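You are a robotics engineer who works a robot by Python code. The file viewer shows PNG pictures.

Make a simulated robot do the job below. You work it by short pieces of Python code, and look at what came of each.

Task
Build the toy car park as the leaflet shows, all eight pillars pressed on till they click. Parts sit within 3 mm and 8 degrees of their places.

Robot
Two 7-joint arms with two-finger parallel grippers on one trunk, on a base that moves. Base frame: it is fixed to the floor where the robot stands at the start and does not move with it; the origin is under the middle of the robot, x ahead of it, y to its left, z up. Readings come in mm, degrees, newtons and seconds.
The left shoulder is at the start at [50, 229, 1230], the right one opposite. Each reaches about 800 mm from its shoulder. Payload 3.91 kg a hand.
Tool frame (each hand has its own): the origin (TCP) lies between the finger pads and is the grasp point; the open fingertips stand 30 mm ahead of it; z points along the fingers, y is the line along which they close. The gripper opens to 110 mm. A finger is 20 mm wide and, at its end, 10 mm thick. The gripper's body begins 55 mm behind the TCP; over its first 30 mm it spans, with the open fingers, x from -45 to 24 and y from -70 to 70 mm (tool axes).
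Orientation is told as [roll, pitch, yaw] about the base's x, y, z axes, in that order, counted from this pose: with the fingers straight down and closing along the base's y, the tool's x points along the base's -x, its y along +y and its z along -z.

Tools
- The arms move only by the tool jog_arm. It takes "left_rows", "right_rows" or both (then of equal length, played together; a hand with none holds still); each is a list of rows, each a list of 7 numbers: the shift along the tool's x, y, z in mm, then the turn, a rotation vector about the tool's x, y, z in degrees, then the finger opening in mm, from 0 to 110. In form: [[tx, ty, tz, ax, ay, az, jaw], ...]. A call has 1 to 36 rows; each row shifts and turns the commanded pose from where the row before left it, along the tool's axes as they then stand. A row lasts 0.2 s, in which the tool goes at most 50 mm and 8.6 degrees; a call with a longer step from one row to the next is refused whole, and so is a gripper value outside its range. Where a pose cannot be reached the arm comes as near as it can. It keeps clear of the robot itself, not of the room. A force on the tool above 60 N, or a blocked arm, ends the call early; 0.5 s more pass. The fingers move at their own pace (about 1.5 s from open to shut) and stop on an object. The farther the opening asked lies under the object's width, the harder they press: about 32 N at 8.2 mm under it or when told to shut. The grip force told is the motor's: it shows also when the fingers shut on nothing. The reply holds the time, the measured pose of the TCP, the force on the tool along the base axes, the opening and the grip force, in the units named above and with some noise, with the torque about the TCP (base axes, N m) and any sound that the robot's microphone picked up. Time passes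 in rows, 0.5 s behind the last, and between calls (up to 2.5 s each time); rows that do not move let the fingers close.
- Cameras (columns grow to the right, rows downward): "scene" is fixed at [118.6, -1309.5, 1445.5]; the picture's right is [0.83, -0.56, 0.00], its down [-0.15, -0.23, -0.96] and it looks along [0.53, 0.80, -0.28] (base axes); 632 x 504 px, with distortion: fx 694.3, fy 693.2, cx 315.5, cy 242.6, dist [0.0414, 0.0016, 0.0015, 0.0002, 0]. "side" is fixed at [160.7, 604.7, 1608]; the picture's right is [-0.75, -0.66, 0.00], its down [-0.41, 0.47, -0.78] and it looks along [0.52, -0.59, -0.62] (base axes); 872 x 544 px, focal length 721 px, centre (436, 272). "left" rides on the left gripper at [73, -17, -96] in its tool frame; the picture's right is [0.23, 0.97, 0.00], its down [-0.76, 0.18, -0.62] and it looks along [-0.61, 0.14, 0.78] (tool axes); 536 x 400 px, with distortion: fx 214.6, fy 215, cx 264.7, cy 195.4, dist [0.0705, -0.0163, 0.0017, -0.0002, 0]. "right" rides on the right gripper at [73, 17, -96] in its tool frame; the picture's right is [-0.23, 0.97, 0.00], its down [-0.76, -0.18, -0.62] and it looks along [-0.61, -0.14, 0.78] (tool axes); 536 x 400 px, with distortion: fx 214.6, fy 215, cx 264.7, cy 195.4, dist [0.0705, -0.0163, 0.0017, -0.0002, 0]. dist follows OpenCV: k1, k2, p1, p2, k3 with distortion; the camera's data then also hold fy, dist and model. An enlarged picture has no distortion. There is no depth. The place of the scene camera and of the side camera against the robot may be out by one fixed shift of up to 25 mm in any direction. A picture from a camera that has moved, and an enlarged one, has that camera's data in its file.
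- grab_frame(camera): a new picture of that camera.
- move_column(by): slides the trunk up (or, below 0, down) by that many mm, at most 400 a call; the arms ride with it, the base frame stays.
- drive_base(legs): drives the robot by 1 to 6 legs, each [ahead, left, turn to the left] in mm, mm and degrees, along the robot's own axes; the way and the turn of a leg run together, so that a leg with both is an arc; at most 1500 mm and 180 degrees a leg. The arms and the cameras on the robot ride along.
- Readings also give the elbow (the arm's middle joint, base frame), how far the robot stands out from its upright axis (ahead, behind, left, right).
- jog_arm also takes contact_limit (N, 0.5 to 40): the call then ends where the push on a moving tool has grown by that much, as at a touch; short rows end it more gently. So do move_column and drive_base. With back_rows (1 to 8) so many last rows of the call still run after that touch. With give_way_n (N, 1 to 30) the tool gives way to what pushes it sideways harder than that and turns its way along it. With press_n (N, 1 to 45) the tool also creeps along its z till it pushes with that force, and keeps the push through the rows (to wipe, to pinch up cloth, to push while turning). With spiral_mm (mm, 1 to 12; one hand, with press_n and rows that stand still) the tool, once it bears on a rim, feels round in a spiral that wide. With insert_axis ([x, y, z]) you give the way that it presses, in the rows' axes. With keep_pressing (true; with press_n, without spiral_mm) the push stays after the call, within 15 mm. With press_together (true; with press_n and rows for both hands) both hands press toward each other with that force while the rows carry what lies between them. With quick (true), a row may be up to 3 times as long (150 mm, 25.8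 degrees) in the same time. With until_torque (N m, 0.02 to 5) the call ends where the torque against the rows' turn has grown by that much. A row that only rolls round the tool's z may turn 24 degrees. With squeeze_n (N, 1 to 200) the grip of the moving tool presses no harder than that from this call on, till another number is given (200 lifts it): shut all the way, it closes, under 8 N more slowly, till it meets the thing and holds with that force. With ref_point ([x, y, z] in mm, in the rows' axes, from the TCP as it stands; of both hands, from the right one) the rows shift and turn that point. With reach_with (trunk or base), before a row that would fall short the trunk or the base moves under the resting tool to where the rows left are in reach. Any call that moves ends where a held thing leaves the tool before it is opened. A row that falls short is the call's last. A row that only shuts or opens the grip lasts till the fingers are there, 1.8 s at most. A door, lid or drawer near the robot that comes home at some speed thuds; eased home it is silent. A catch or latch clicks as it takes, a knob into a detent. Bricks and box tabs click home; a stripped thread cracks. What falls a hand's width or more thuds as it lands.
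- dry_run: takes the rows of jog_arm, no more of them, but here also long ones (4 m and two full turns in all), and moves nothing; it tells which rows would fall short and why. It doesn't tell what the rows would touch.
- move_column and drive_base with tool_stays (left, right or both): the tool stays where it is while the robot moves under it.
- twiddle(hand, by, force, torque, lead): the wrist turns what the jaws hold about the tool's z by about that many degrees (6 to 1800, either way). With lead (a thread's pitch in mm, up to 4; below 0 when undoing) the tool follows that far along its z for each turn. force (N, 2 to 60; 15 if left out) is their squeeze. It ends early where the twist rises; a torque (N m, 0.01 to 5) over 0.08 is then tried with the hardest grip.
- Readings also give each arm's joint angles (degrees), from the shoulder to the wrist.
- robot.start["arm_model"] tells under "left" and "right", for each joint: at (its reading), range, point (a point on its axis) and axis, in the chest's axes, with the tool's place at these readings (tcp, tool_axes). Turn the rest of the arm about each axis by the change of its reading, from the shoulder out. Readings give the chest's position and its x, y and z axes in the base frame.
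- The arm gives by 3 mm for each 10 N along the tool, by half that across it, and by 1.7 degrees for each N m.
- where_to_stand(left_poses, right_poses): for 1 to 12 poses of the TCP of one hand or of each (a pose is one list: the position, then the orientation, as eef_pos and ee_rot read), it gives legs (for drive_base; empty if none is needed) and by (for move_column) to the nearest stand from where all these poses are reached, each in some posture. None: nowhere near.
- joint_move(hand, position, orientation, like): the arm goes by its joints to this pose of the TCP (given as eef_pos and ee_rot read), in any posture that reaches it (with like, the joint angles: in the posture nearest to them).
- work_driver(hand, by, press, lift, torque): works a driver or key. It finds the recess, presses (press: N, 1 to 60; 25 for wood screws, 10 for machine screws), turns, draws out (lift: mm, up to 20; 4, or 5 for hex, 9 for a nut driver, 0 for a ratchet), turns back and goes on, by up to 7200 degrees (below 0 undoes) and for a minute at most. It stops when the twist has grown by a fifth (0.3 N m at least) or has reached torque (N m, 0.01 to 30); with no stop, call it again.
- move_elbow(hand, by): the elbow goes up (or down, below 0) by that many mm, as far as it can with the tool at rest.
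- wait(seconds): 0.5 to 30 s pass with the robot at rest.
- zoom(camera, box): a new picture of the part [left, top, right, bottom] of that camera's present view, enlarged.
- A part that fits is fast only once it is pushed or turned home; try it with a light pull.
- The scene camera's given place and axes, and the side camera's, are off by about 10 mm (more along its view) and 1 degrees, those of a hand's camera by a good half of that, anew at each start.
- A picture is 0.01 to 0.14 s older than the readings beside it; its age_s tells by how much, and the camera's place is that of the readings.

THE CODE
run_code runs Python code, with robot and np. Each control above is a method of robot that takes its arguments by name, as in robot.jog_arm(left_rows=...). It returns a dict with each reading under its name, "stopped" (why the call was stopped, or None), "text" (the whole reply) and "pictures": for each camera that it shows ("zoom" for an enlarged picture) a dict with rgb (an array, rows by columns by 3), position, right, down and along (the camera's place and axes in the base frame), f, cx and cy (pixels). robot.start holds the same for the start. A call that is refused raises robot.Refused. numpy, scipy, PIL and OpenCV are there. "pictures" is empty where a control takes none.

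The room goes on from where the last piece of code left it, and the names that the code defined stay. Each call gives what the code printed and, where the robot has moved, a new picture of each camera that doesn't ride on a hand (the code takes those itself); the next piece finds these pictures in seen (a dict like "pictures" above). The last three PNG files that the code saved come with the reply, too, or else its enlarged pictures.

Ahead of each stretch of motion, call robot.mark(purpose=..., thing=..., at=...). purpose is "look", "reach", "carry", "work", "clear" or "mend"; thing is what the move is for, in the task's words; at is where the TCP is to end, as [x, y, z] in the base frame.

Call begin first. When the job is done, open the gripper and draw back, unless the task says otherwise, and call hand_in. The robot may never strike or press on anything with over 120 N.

Request:
begin()

```text
The code runs in /workdir/runs/start0.
time: 0.0
left_eef_pos: [310.3, 165.8, 1183.6]
left_ee_rot: [-0.2, -0.1, 0.1]
left_contact_force: [0.6, -0.3, -0.4]
left_ft_torque: [0.01, 0.01, -0.01]
left_width: 109.8
left_gripper_force: 0.1
left_joint angles: [120.5, 50.4, -91.9, 127.8, 118.7, -95.0, 78.5]
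left_elbow: [234.6, 449.4, 1334.6]
right_eef_pos: [336.2, -107.5, 1244.1]
right_ee_rot: [0.0, 0.0, 0.0]
right_contact_force: [0.9, 0.2, -0.4]
right_ft_torque: [0.03, 0.0, 0.0]
right_width: 109.9
right_gripper_force: 0.2
right_joint angles: [102.6, 31.5, -63.3, 112.8, -65.1, 115.2, -90.5]
right_elbow: [316.6, -376.9, 1298.9]
trunk travel left (down, up): [-450.0, 53.0]
robot x, y, heading: [2.8, 2.0, 0.1]
stands out: [389.0, 295.0, 515.0, 443.0]
chest position: [0.0, -0.2, 1229.8]
chest axes: [[1.0, 0.0, 0.0], [0.0, 1.0, 0.0], [0.0, 0.0, 1.0]]
at 0 s; pictures: scene, side
```

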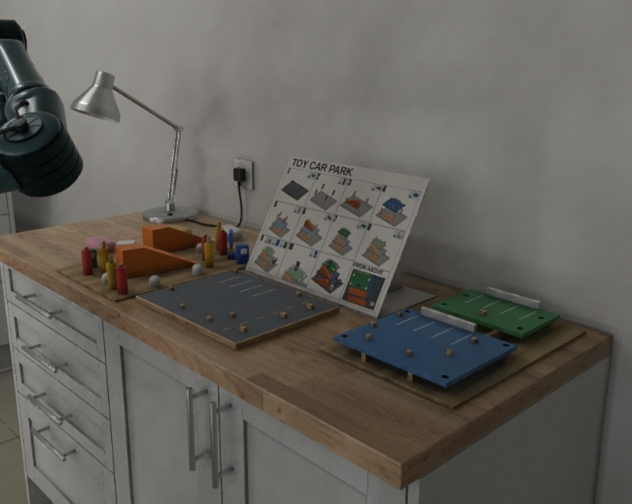

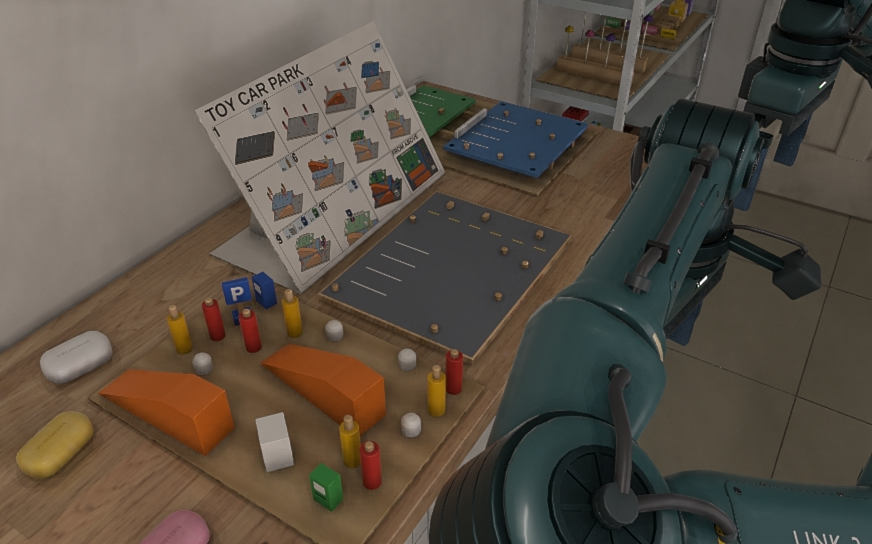

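```python
from PIL import Image
import cv2
print(robot.start.keys())
for k,v in robot.start['pictures'].items():
    print(k,{a:b for a,b in v.items() if a!='rgb'})
def save(p,name):
    Image.fromarray(p['rgb'] if isinstance(p,dict) else p).save(name)
z=robot.zoom(camera='scene',box=[240,145,440,325]); print(z['text']); p=z['pictures']['zoom']; print(p['rgb'].shape); save(p,'z1.png')
z=robot.zoom(camera='side',box=[190,15,450,295]); p=z['pictures']['zoom']; print(p['rgb'].shape); save(p,'z2.png')
```

```text
dict_keys(['stopped', 'text', 'time', 'left_eef_pos', 'left_ee_rot', 'left_contact_force', 'left_ft_torque', 'left_width', 'left_gripper_force', 'left_joint angles', 'left_elbow', 'right_eef_pos', 'right_ee_rot', 'right_contact_force', 'right_ft_torque', 'right_width', 'right_gripper_force', 'right_joint angles', 'right_elbow', 'trunk travel left (down, up)', 'robot x, y, heading', 'stands out', 'chest position', 'chest axes', 'pictures', 'arm_model'])
scene {'position': array([  118.6, -1309.5,  1445.5]), 'right': array([ 0.8315, -0.5555,  0.    ]), 'down': array([-0.1543, -0.2309, -0.9607]), 'along': array([ 0.5337,  0.7988, -0.2777]), 'f': 694.3, 'cx': 315.5, 'cy': 242.6, 'fy': 693.2, 'dist': array([0.0414, 0.0016, 0.0015, 0.0002, 0.    ]), 'model': 'radial', 'age_s': 0.046}
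right {'position': array([ 261.6,  -91.5, 1340.2]), 'right': array([ 2.273e-01,  9.738e-01, -2.000e-04]), 'down': array([ 0.7618, -0.1778,  0.6229]), 'along': array([ 0.6066, -0.1418, -0.7823]), 'f': 214.6, 'cx': 264.7, 'cy': 195.4, 'fy': 215.0, 'dist': array([ 0.0705, -0.0163,  0.0017, -0.0002,  0.    ]), 'model': 'radial', 'age_s': 0.05}
left {'position': array([ 238.6,  149.5, 1279.2]), 'right': array([-2.290e-01,  9.735e-01, -8.000e-04]), 'down': array([0.7612, 0.1796, 0.6233]), 'along': array([ 0.6068,  0.1421, -0.782 ]), 'f': 214.6, 'cx': 264.7, 'cy': 195.4, 'fy': 215.0, 'dist': array([ 0.0705, -0.0163,  0.0017, -0.0002,  0.    ]), 'model': 'radial', 'age_s': 0.05}
side {'position': array([ 160.7,  604.7, 1608. ]), 'right': array([-0.7499, -0.6616,  0.    ]), 'down': array([-0.4107,  0.4654, -0.784 ]), 'along': array([ 0.5187, -0.5879, -0.6207]), 'f': 721.1, 'cx': 436.0, 'cy': 272.0, 'age_s': 0.036}
2.80 times; it has an f, cx and cy of its own
(504, 632, 3)
(544, 872, 3)
at 0 s; pictures: z1.png, z2.png
```

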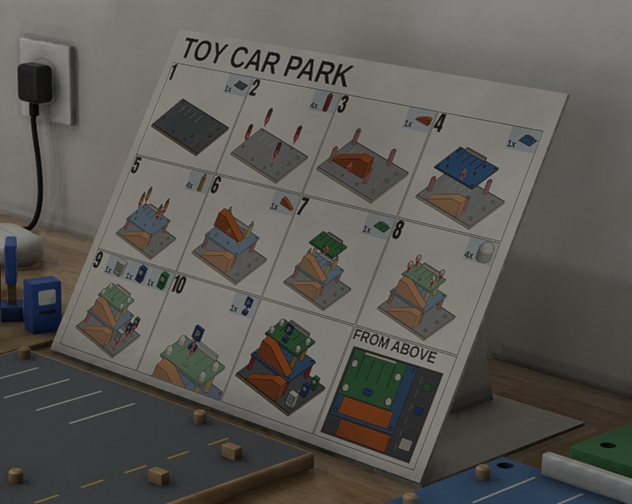

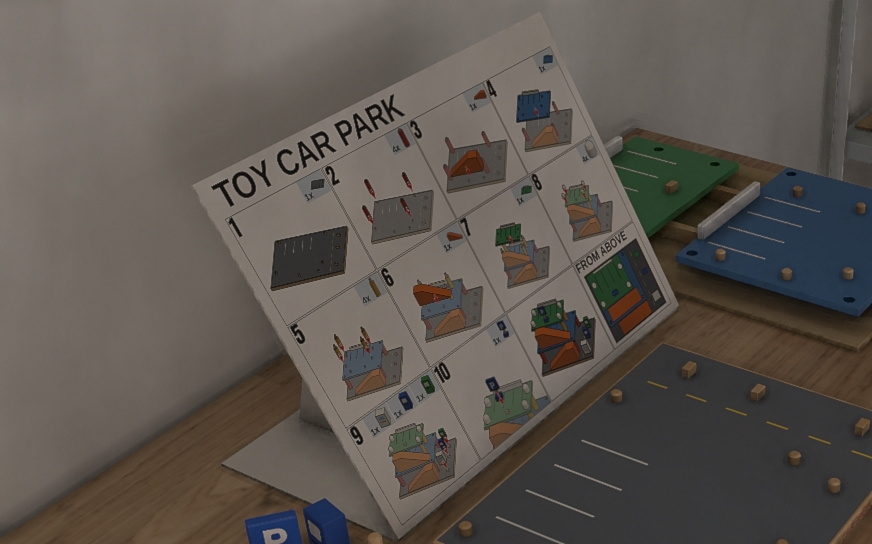

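```python
def Z(cam,box):
    return robot.zoom(camera=cam,box=[float(b) for b in box])['pictures']['zoom']
def ray(p,u,v):
    fx=p['f']; fy=p.get('fy',fx)
    x=(u-p['cx'])/fx; y=(v-p['cy'])/fy
    if 'dist' in p and p['dist'] is not None:
        K=np.array([[fx,0,p['cx']],[0,fy,p['cy']],[0,0,1]])
        x,y=cv2.undistortPoints(np.array([[[u,v]]],float),K,np.array(p['dist'],float))[0,0]
    d=x*np.array(p['right'])+y*np.array(p['down'])+np.array(p['along'])
    return np.array(p['position'],float),d/np.linalg.norm(d)
def proj(p,X):
    X=np.atleast_2d(np.array(X,float))-p['position']
    x=X@p['right']/(X@p['along']); y=X@p['down']/(X@p['along'])
    if 'dist' in p and p['dist'] is not None:
        k1,k2,p1,p2,k3=p['dist']; r2=x*x+y*y; s=1+k1*r2+k2*r2**2+k3*r2**3
        x,y=x*s+2*p1*x*y+p2*(r2+2*x*x), y*s+p1*(r2+2*y*y)+2*p2*x*y
    return np.stack([x*p['f']+p['cx'],y*p.get('fy',p['f'])+p['cy']],-1)
def onz(p,u,v,z):
    o,d=ray(p,u,v); return o+d*(z-o[2])/d[2]
def tri(obs):
    A=np.zeros((3,3));b=np.zeros(3);rs=[]
    for p,u,v in obs:
        o,d=ray(p,u,v); M=np.eye(3)-np.outer(d,d); A+=M;b+=M@o; rs.append((o,M))
    X=np.linalg.solve(A,b); return X,[round(float(np.linalg.norm(M@(X-o))),1) for o,M in rs]
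np.set_printoptions(precision=1,suppress=True,linewidth=160)
S0=robot.start['pictures']['scene']; D0=robot.start['pictures']['side']
L0=robot.start['pictures']['left']; R0=robot.start['pictures']['right']
p=Z('scene',[265,160,370,244]); print({a:b for a,b in p.items() if a!='rgb'})
a=Z('scene',[330,160,435,244]); b=Z('scene',[245,225,350,309]); c=Z('scene',[320,235,425,319])
im=np.vstack([np.hstack([p['rgb'],a['rgb']]),np.hstack([b['rgb'],c['rgb']])])
save(im,'z1.png')
save(np.hstack([L0['rgb'],R0['rgb']]),'z2.png')
```

```text
{'position': array([  118.6, -1309.5,  1445.5]), 'right': array([ 0.8, -0.6,  0. ]), 'down': array([-0.2, -0.2, -1. ]), 'along': array([ 0.5,  0.8, -0.3]), 'f': 4160.2, 'cx': 303.9, 'cy': 495.8, 'age_s': 0.046}
at 0 s; pictures: z1.png, z2.png
```

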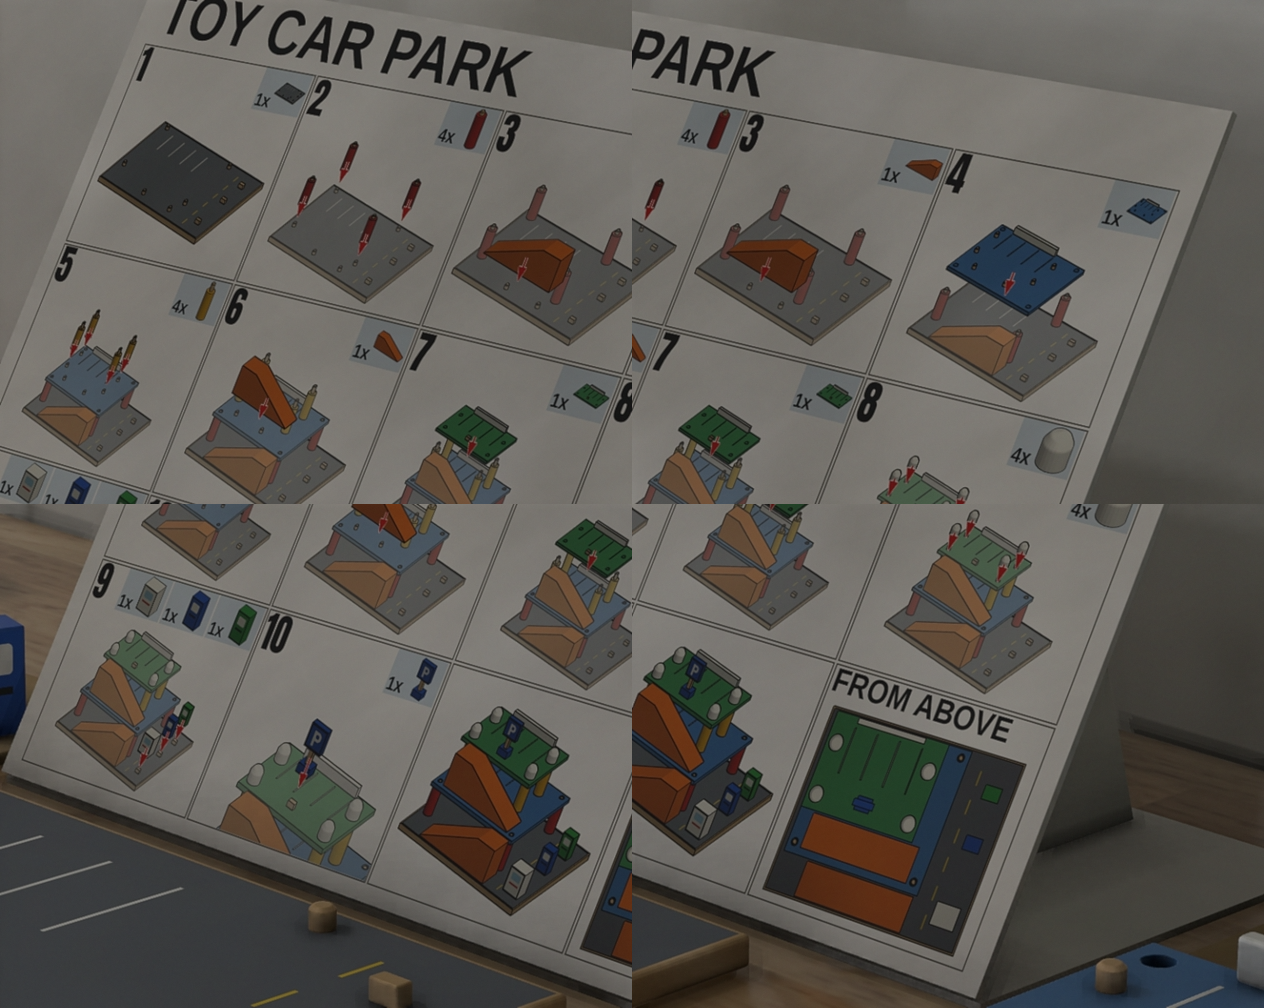

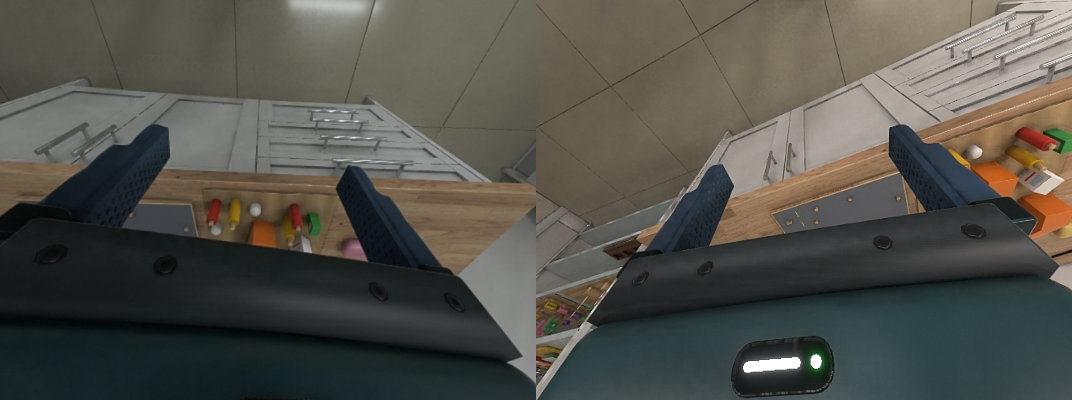

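```python
def ZG(cam,box,nx=2,ny=2):
    "mosaic zoom: returns a picture dict covering box"
    l,t,r,b=box; w=(r-l)/nx; h=(b-t)/ny
    ps=[Z(cam,[l+i*w,t+j*h,l+(i+1)*w,t+(j+1)*h]) for j in range(ny) for i in range(nx)]
    p0=ps[0]; H,W=p0['rgb'].shape[:2]
    offs=[(p0['cx']-q['cx']*p0['f']/q['f'],p0['cy']-q['cy']*p0['f']/q['f']) for q in ps]
    mx=int(max(o[0] for o in offs)+W); my=int(max(o[1] for o in offs)+H)
    out=np.zeros((my,mx,3),np.uint8)
    for q,o in zip(ps,offs):
        s=p0['f']/q['f']
        M=np.array([[s,0,o[0]],[0,s,o[1]]])
        w_=cv2.warpAffine(q['rgb'],M,(mx,my),flags=cv2.INTER_CUBIC,borderMode=cv2.BORDER_REPLICATE)
        m=cv2.warpAffine(np.ones((H,W),np.uint8),M,(mx,my),flags=cv2.INTER_NEAREST)>0
        out[m]=w_[m]
    r_=dict(p0); r_['rgb']=out; return r_
def bright(im,g=0.7):
    return (255*(im/255.)**g).astype(np.uint8)
Dparts=ZG('side',[80,270,500,532]); save(bright(Dparts['rgb']),'z1.png'); print(Dparts['rgb'].shape,Dparts['f'])
Sparts=ZG('scene',[55,165,265,333]); save(bright(Sparts['rgb']),'z2.png'); print(Sparts['rgb'].shape,Sparts['f'])
```

```text
(1087, 1744, 3) 2994.5
(1008, 1258, 3) 4172.6
at 0 s; pictures: z1.png, z2.png
```

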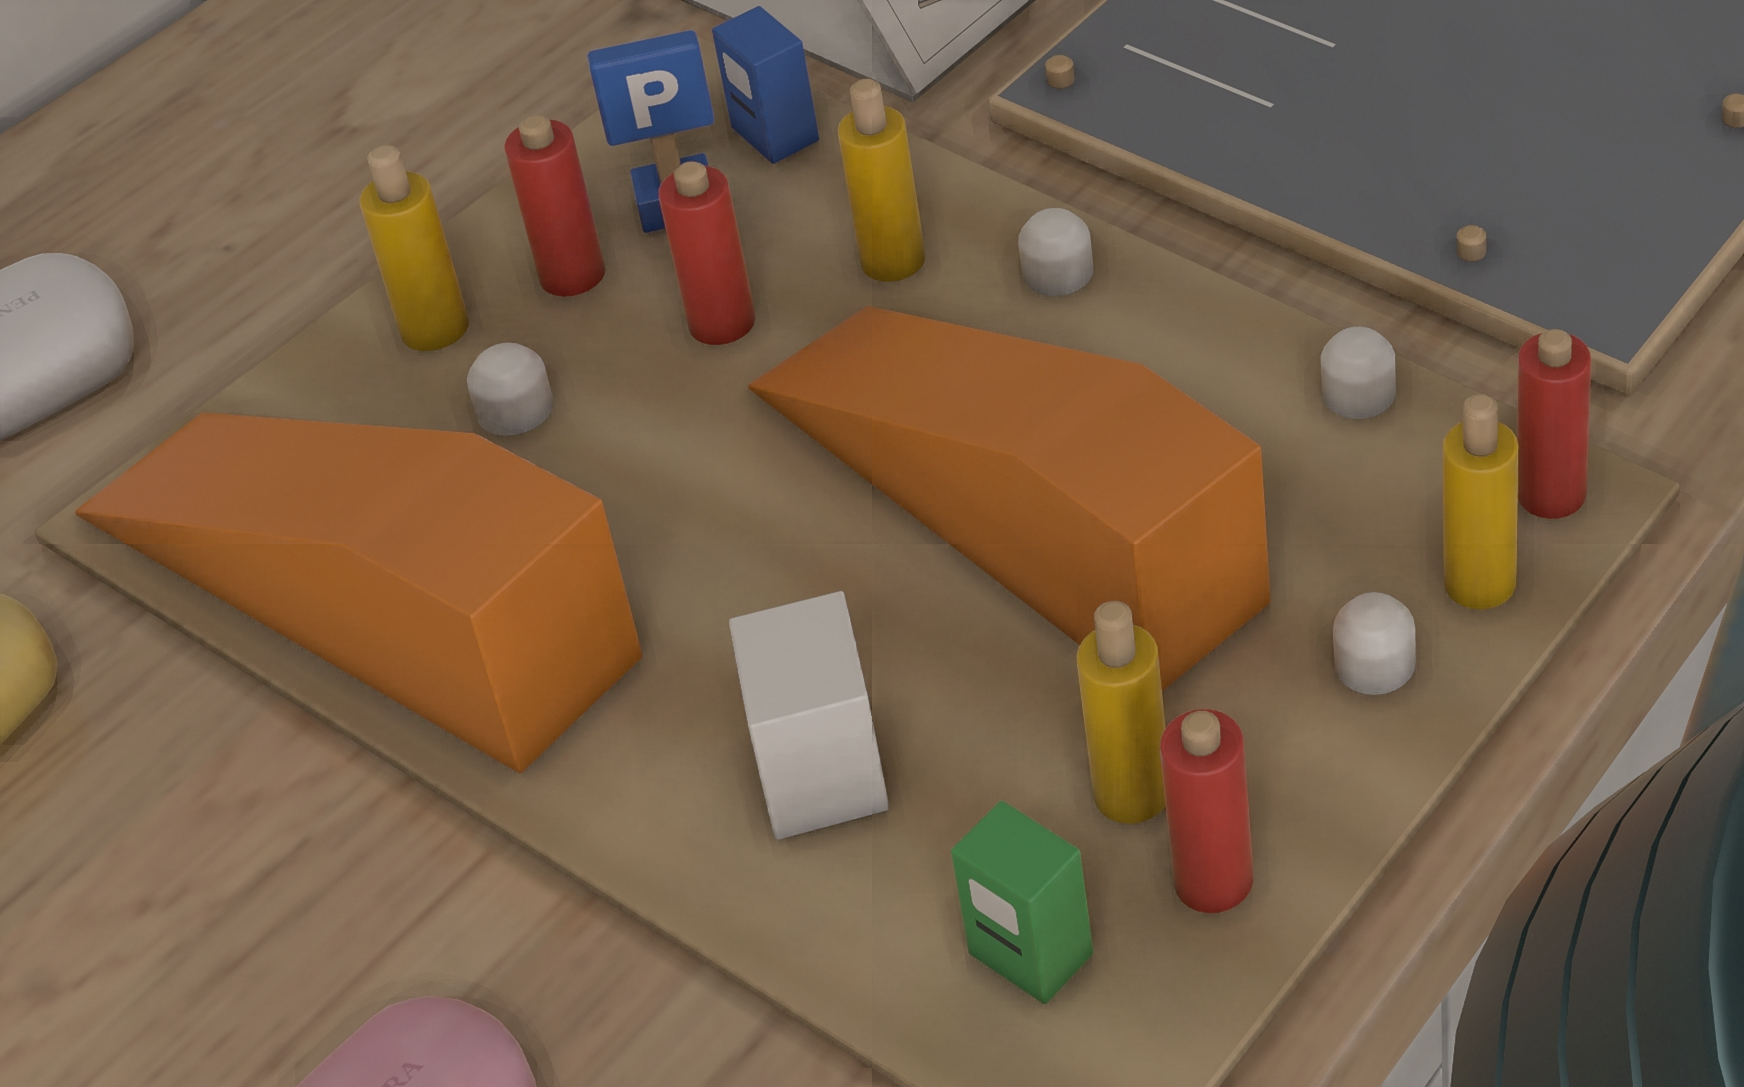

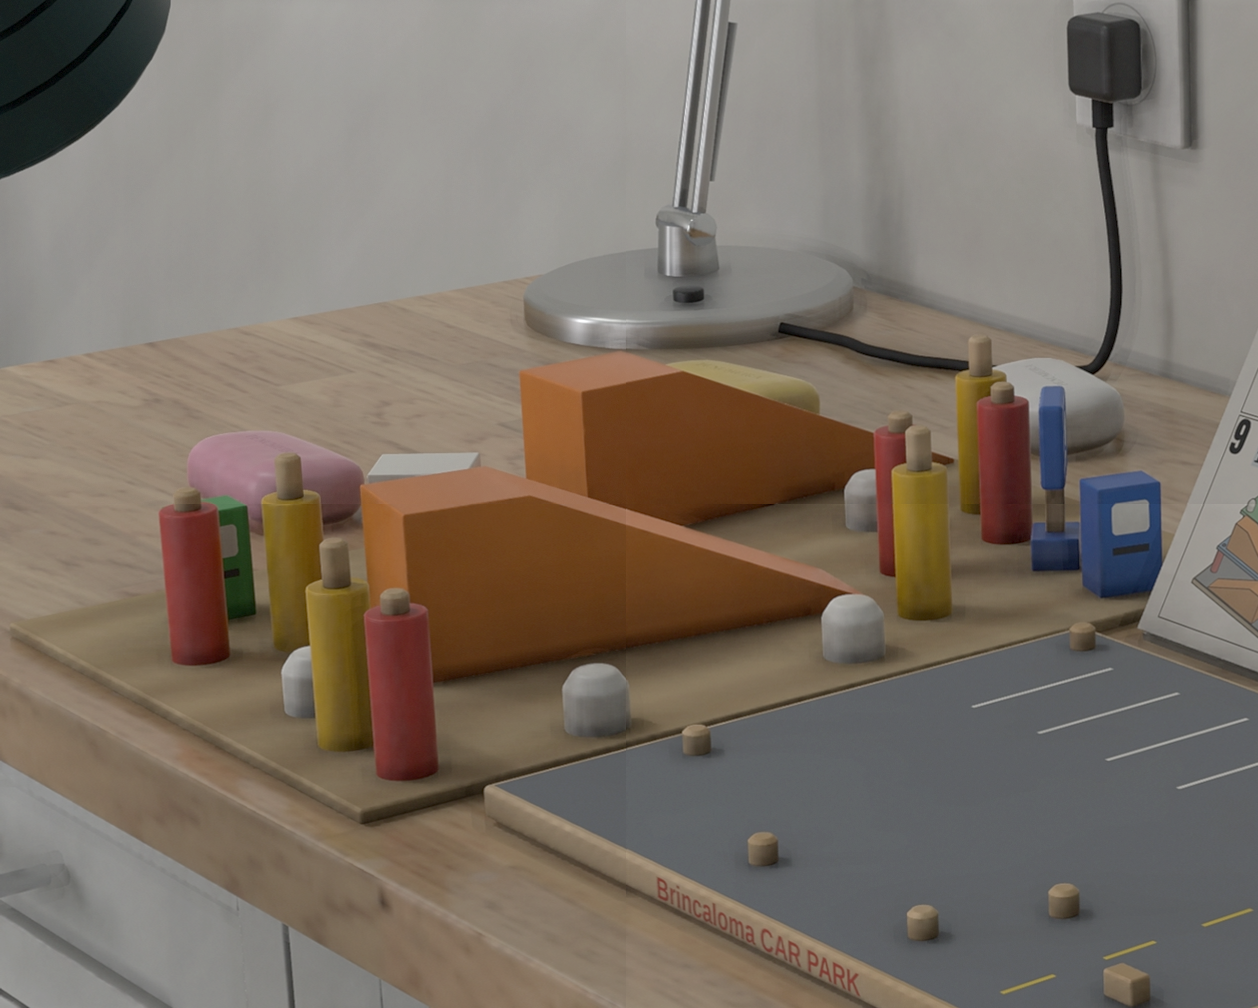

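```python
Dplate=ZG('side',[305,185,595,366]); save(bright(Dplate['rgb']),'z1.png'); print(Dplate['rgb'].shape,Dplate['f'])
Splate=ZG('scene',[130,230,340,398]); save(bright(Splate['rgb']),'z2.png'); print(Splate['rgb'].shape,Splate['f'])
Sdeck=ZG('scene',[305,260,620,428],3,2); save(bright(Sdeck['rgb']),'z3.png'); print(Sdeck['rgb'].shape,Sdeck['f'])
```

```text
(1088, 1743, 3) 4334.9
(1008, 1261, 3) 4168.5
(1007, 1882, 3) 4168.5
at 0 s; pictures: z1.png, z2.png, z3.png
```

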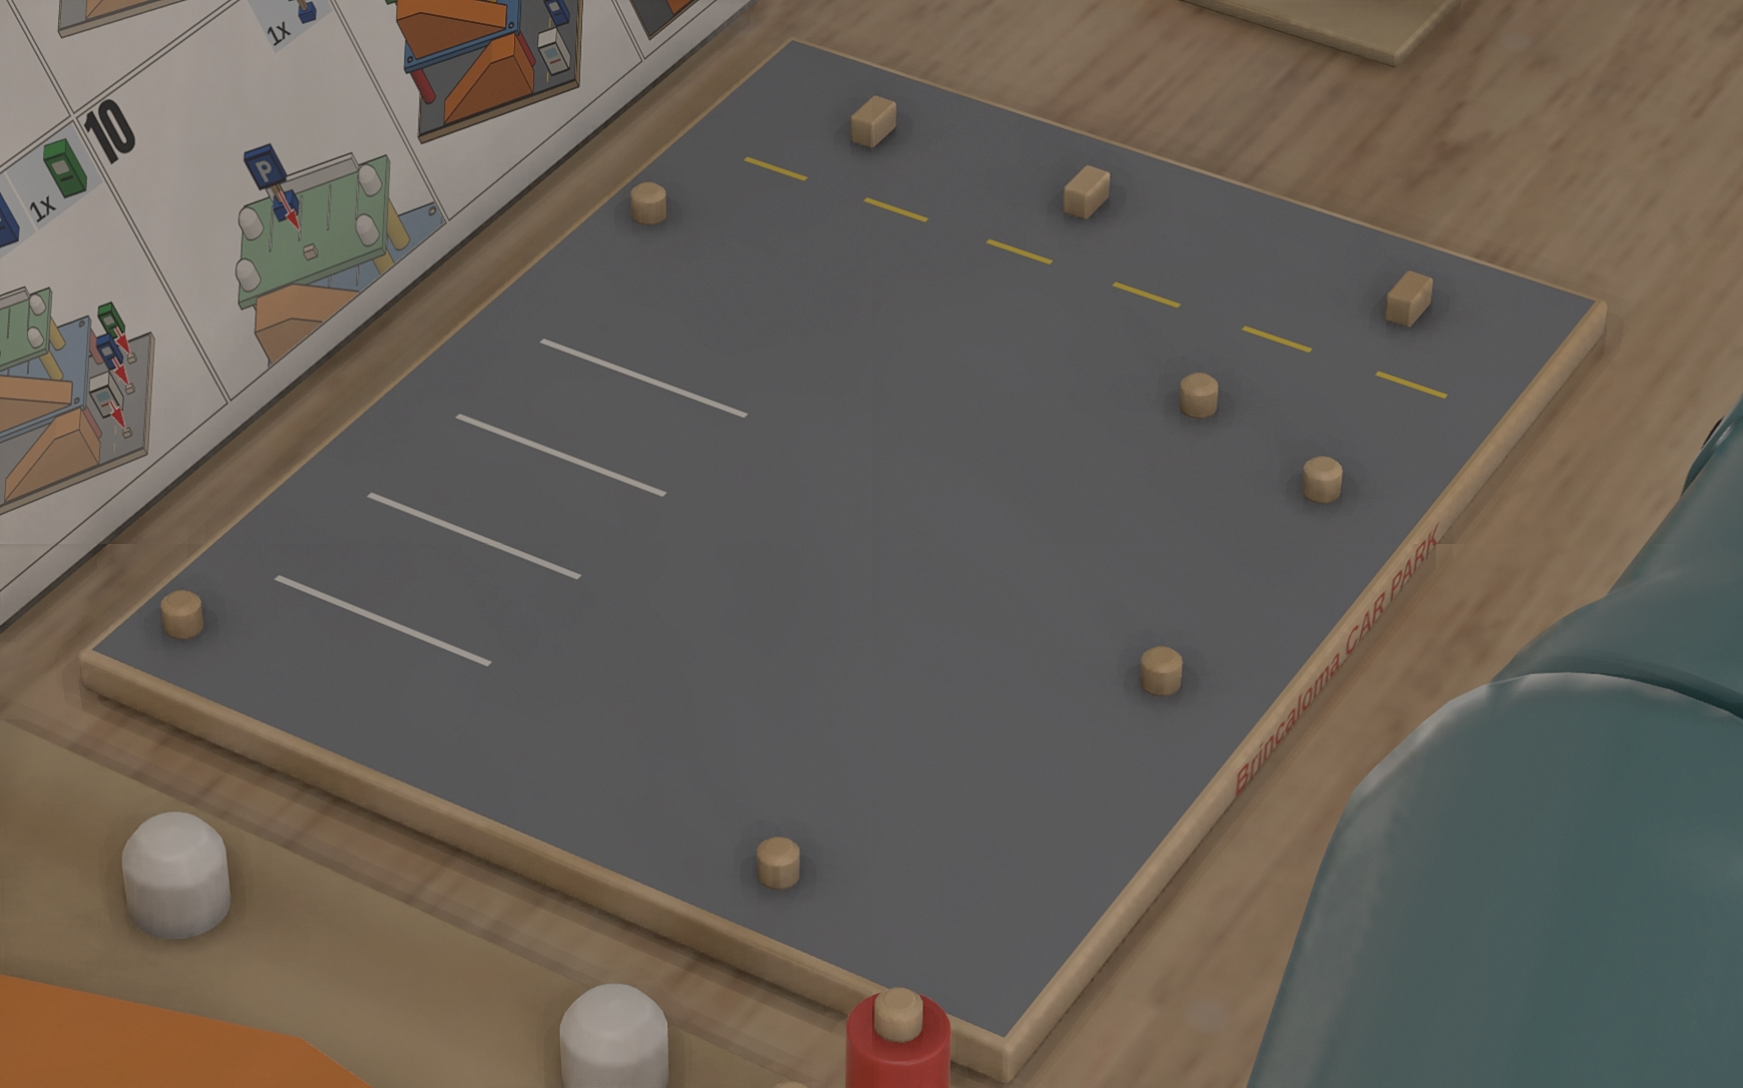

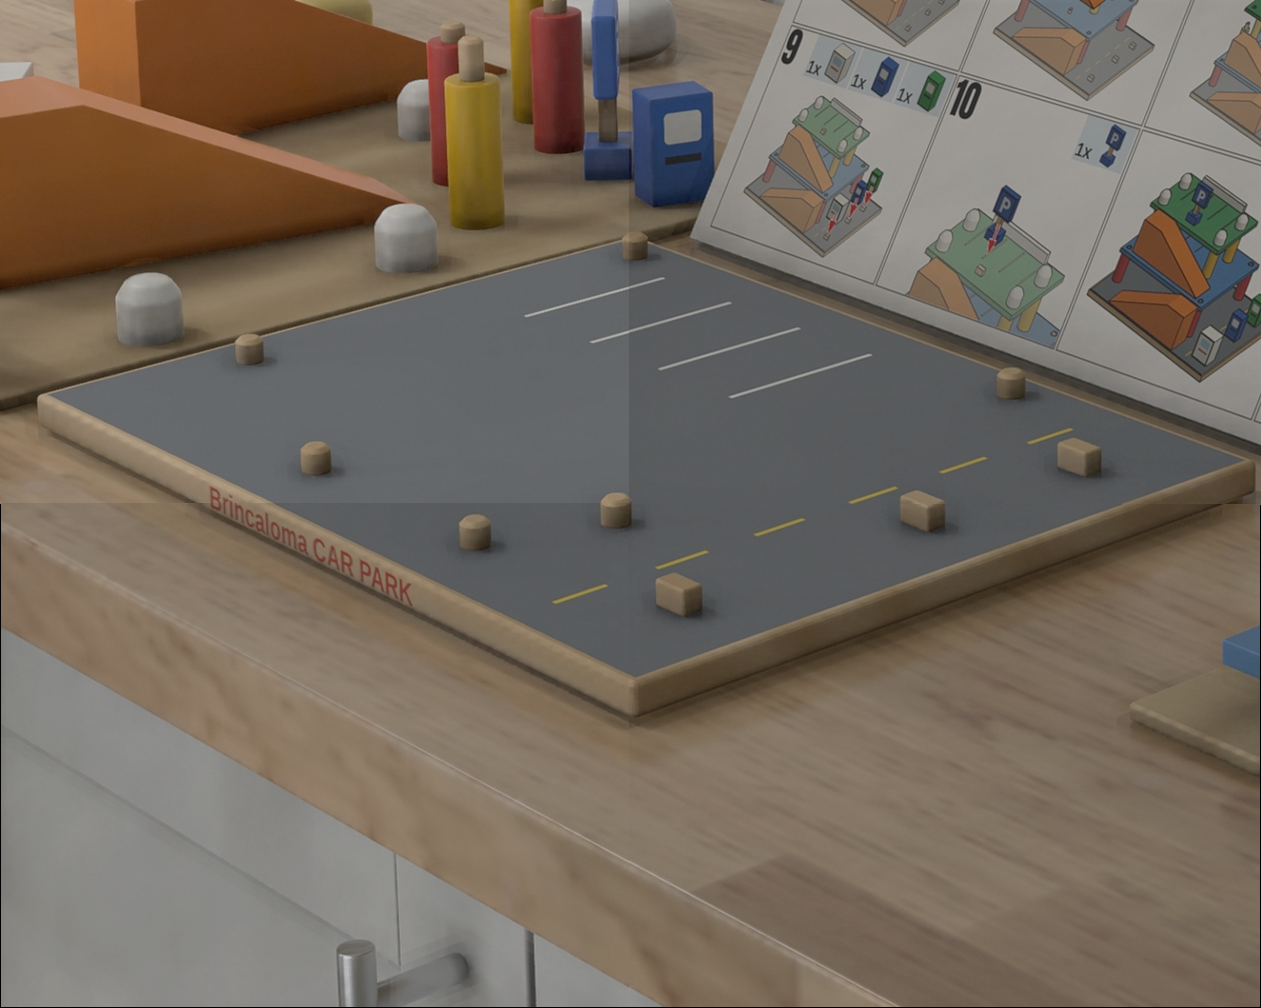

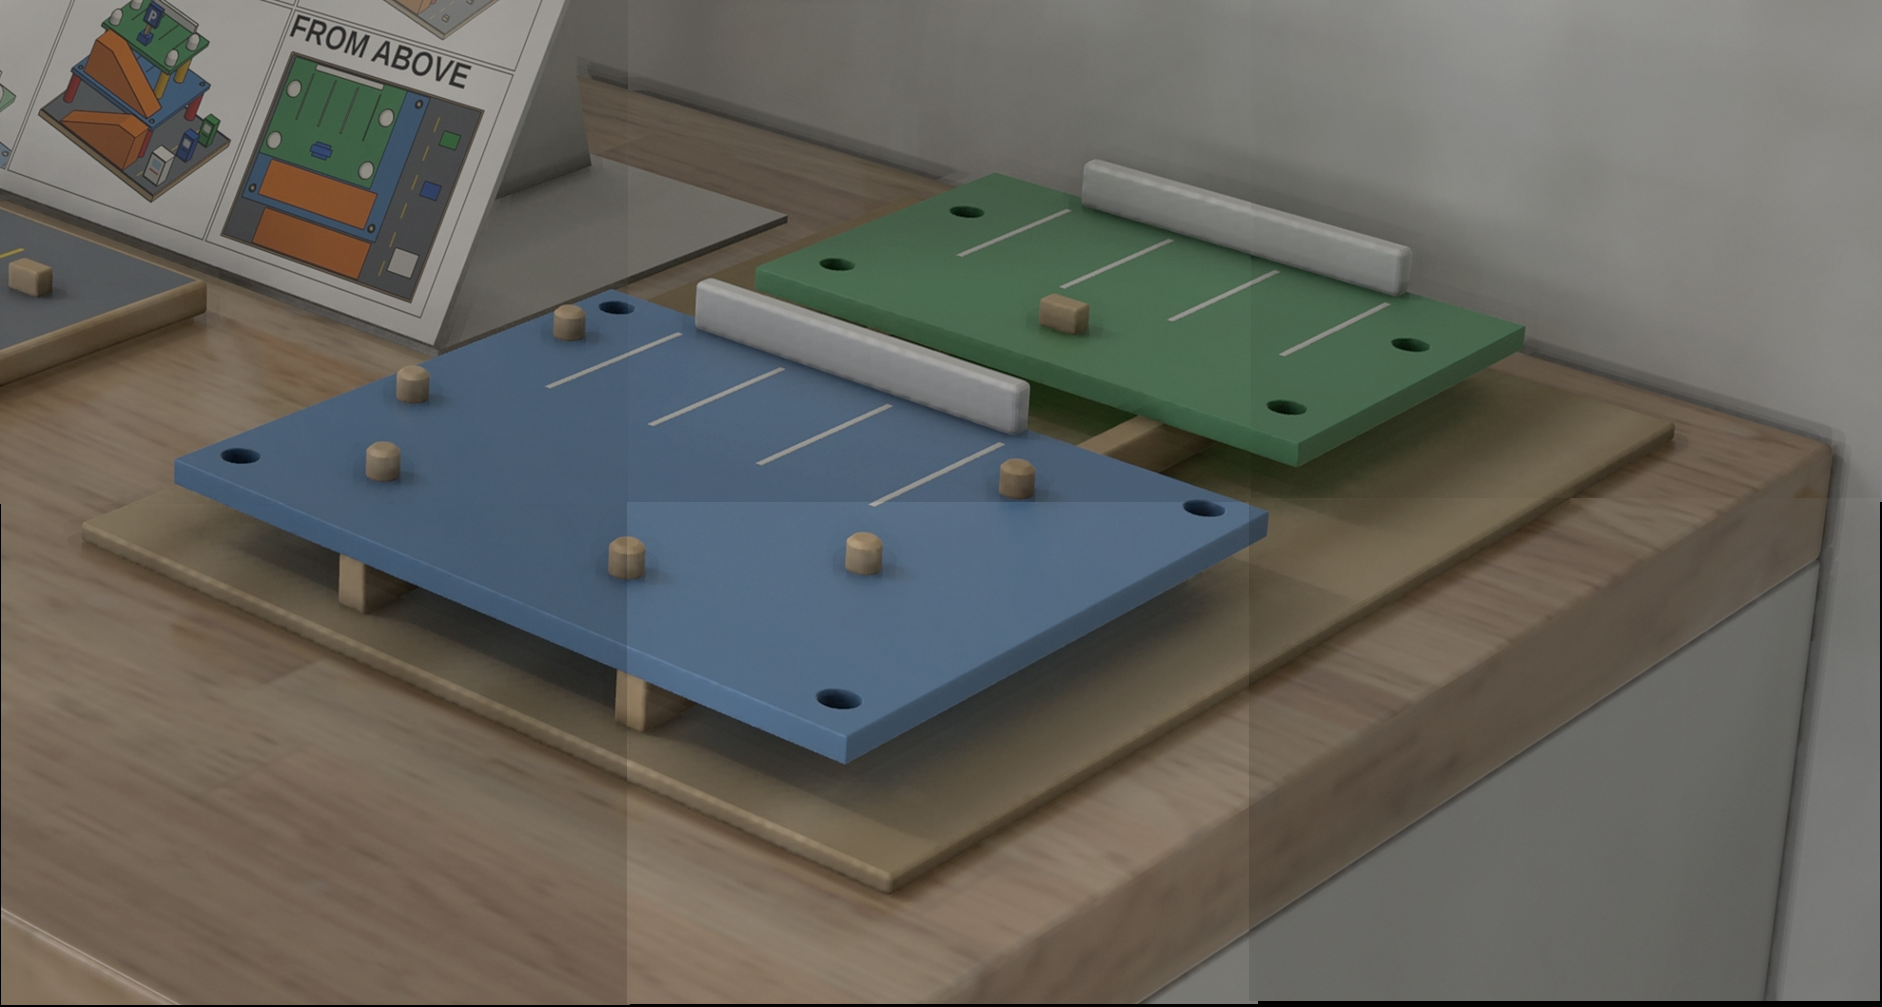

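```python
Ddeck=ZG('side',[390,60,620,204]); save(bright(Ddeck['rgb']),'z1.png'); print(Ddeck['rgb'].shape,Ddeck['f'])
Sleaf=ZG('scene',[235,150,445,318]); save(bright(Sleaf['rgb']),'z2.png')
Dleaf=ZG('side',[180,15,470,296],2,3); save(bright(Dleaf['rgb']),'z3.png');print(Dleaf['rgb'].shape,Dleaf['f'])
```

```text
(1088, 1740, 3) 5448.7
(1631, 1714, 3) 4186.8
at 0 s; pictures: z1.png, z2.png, z3.png
```

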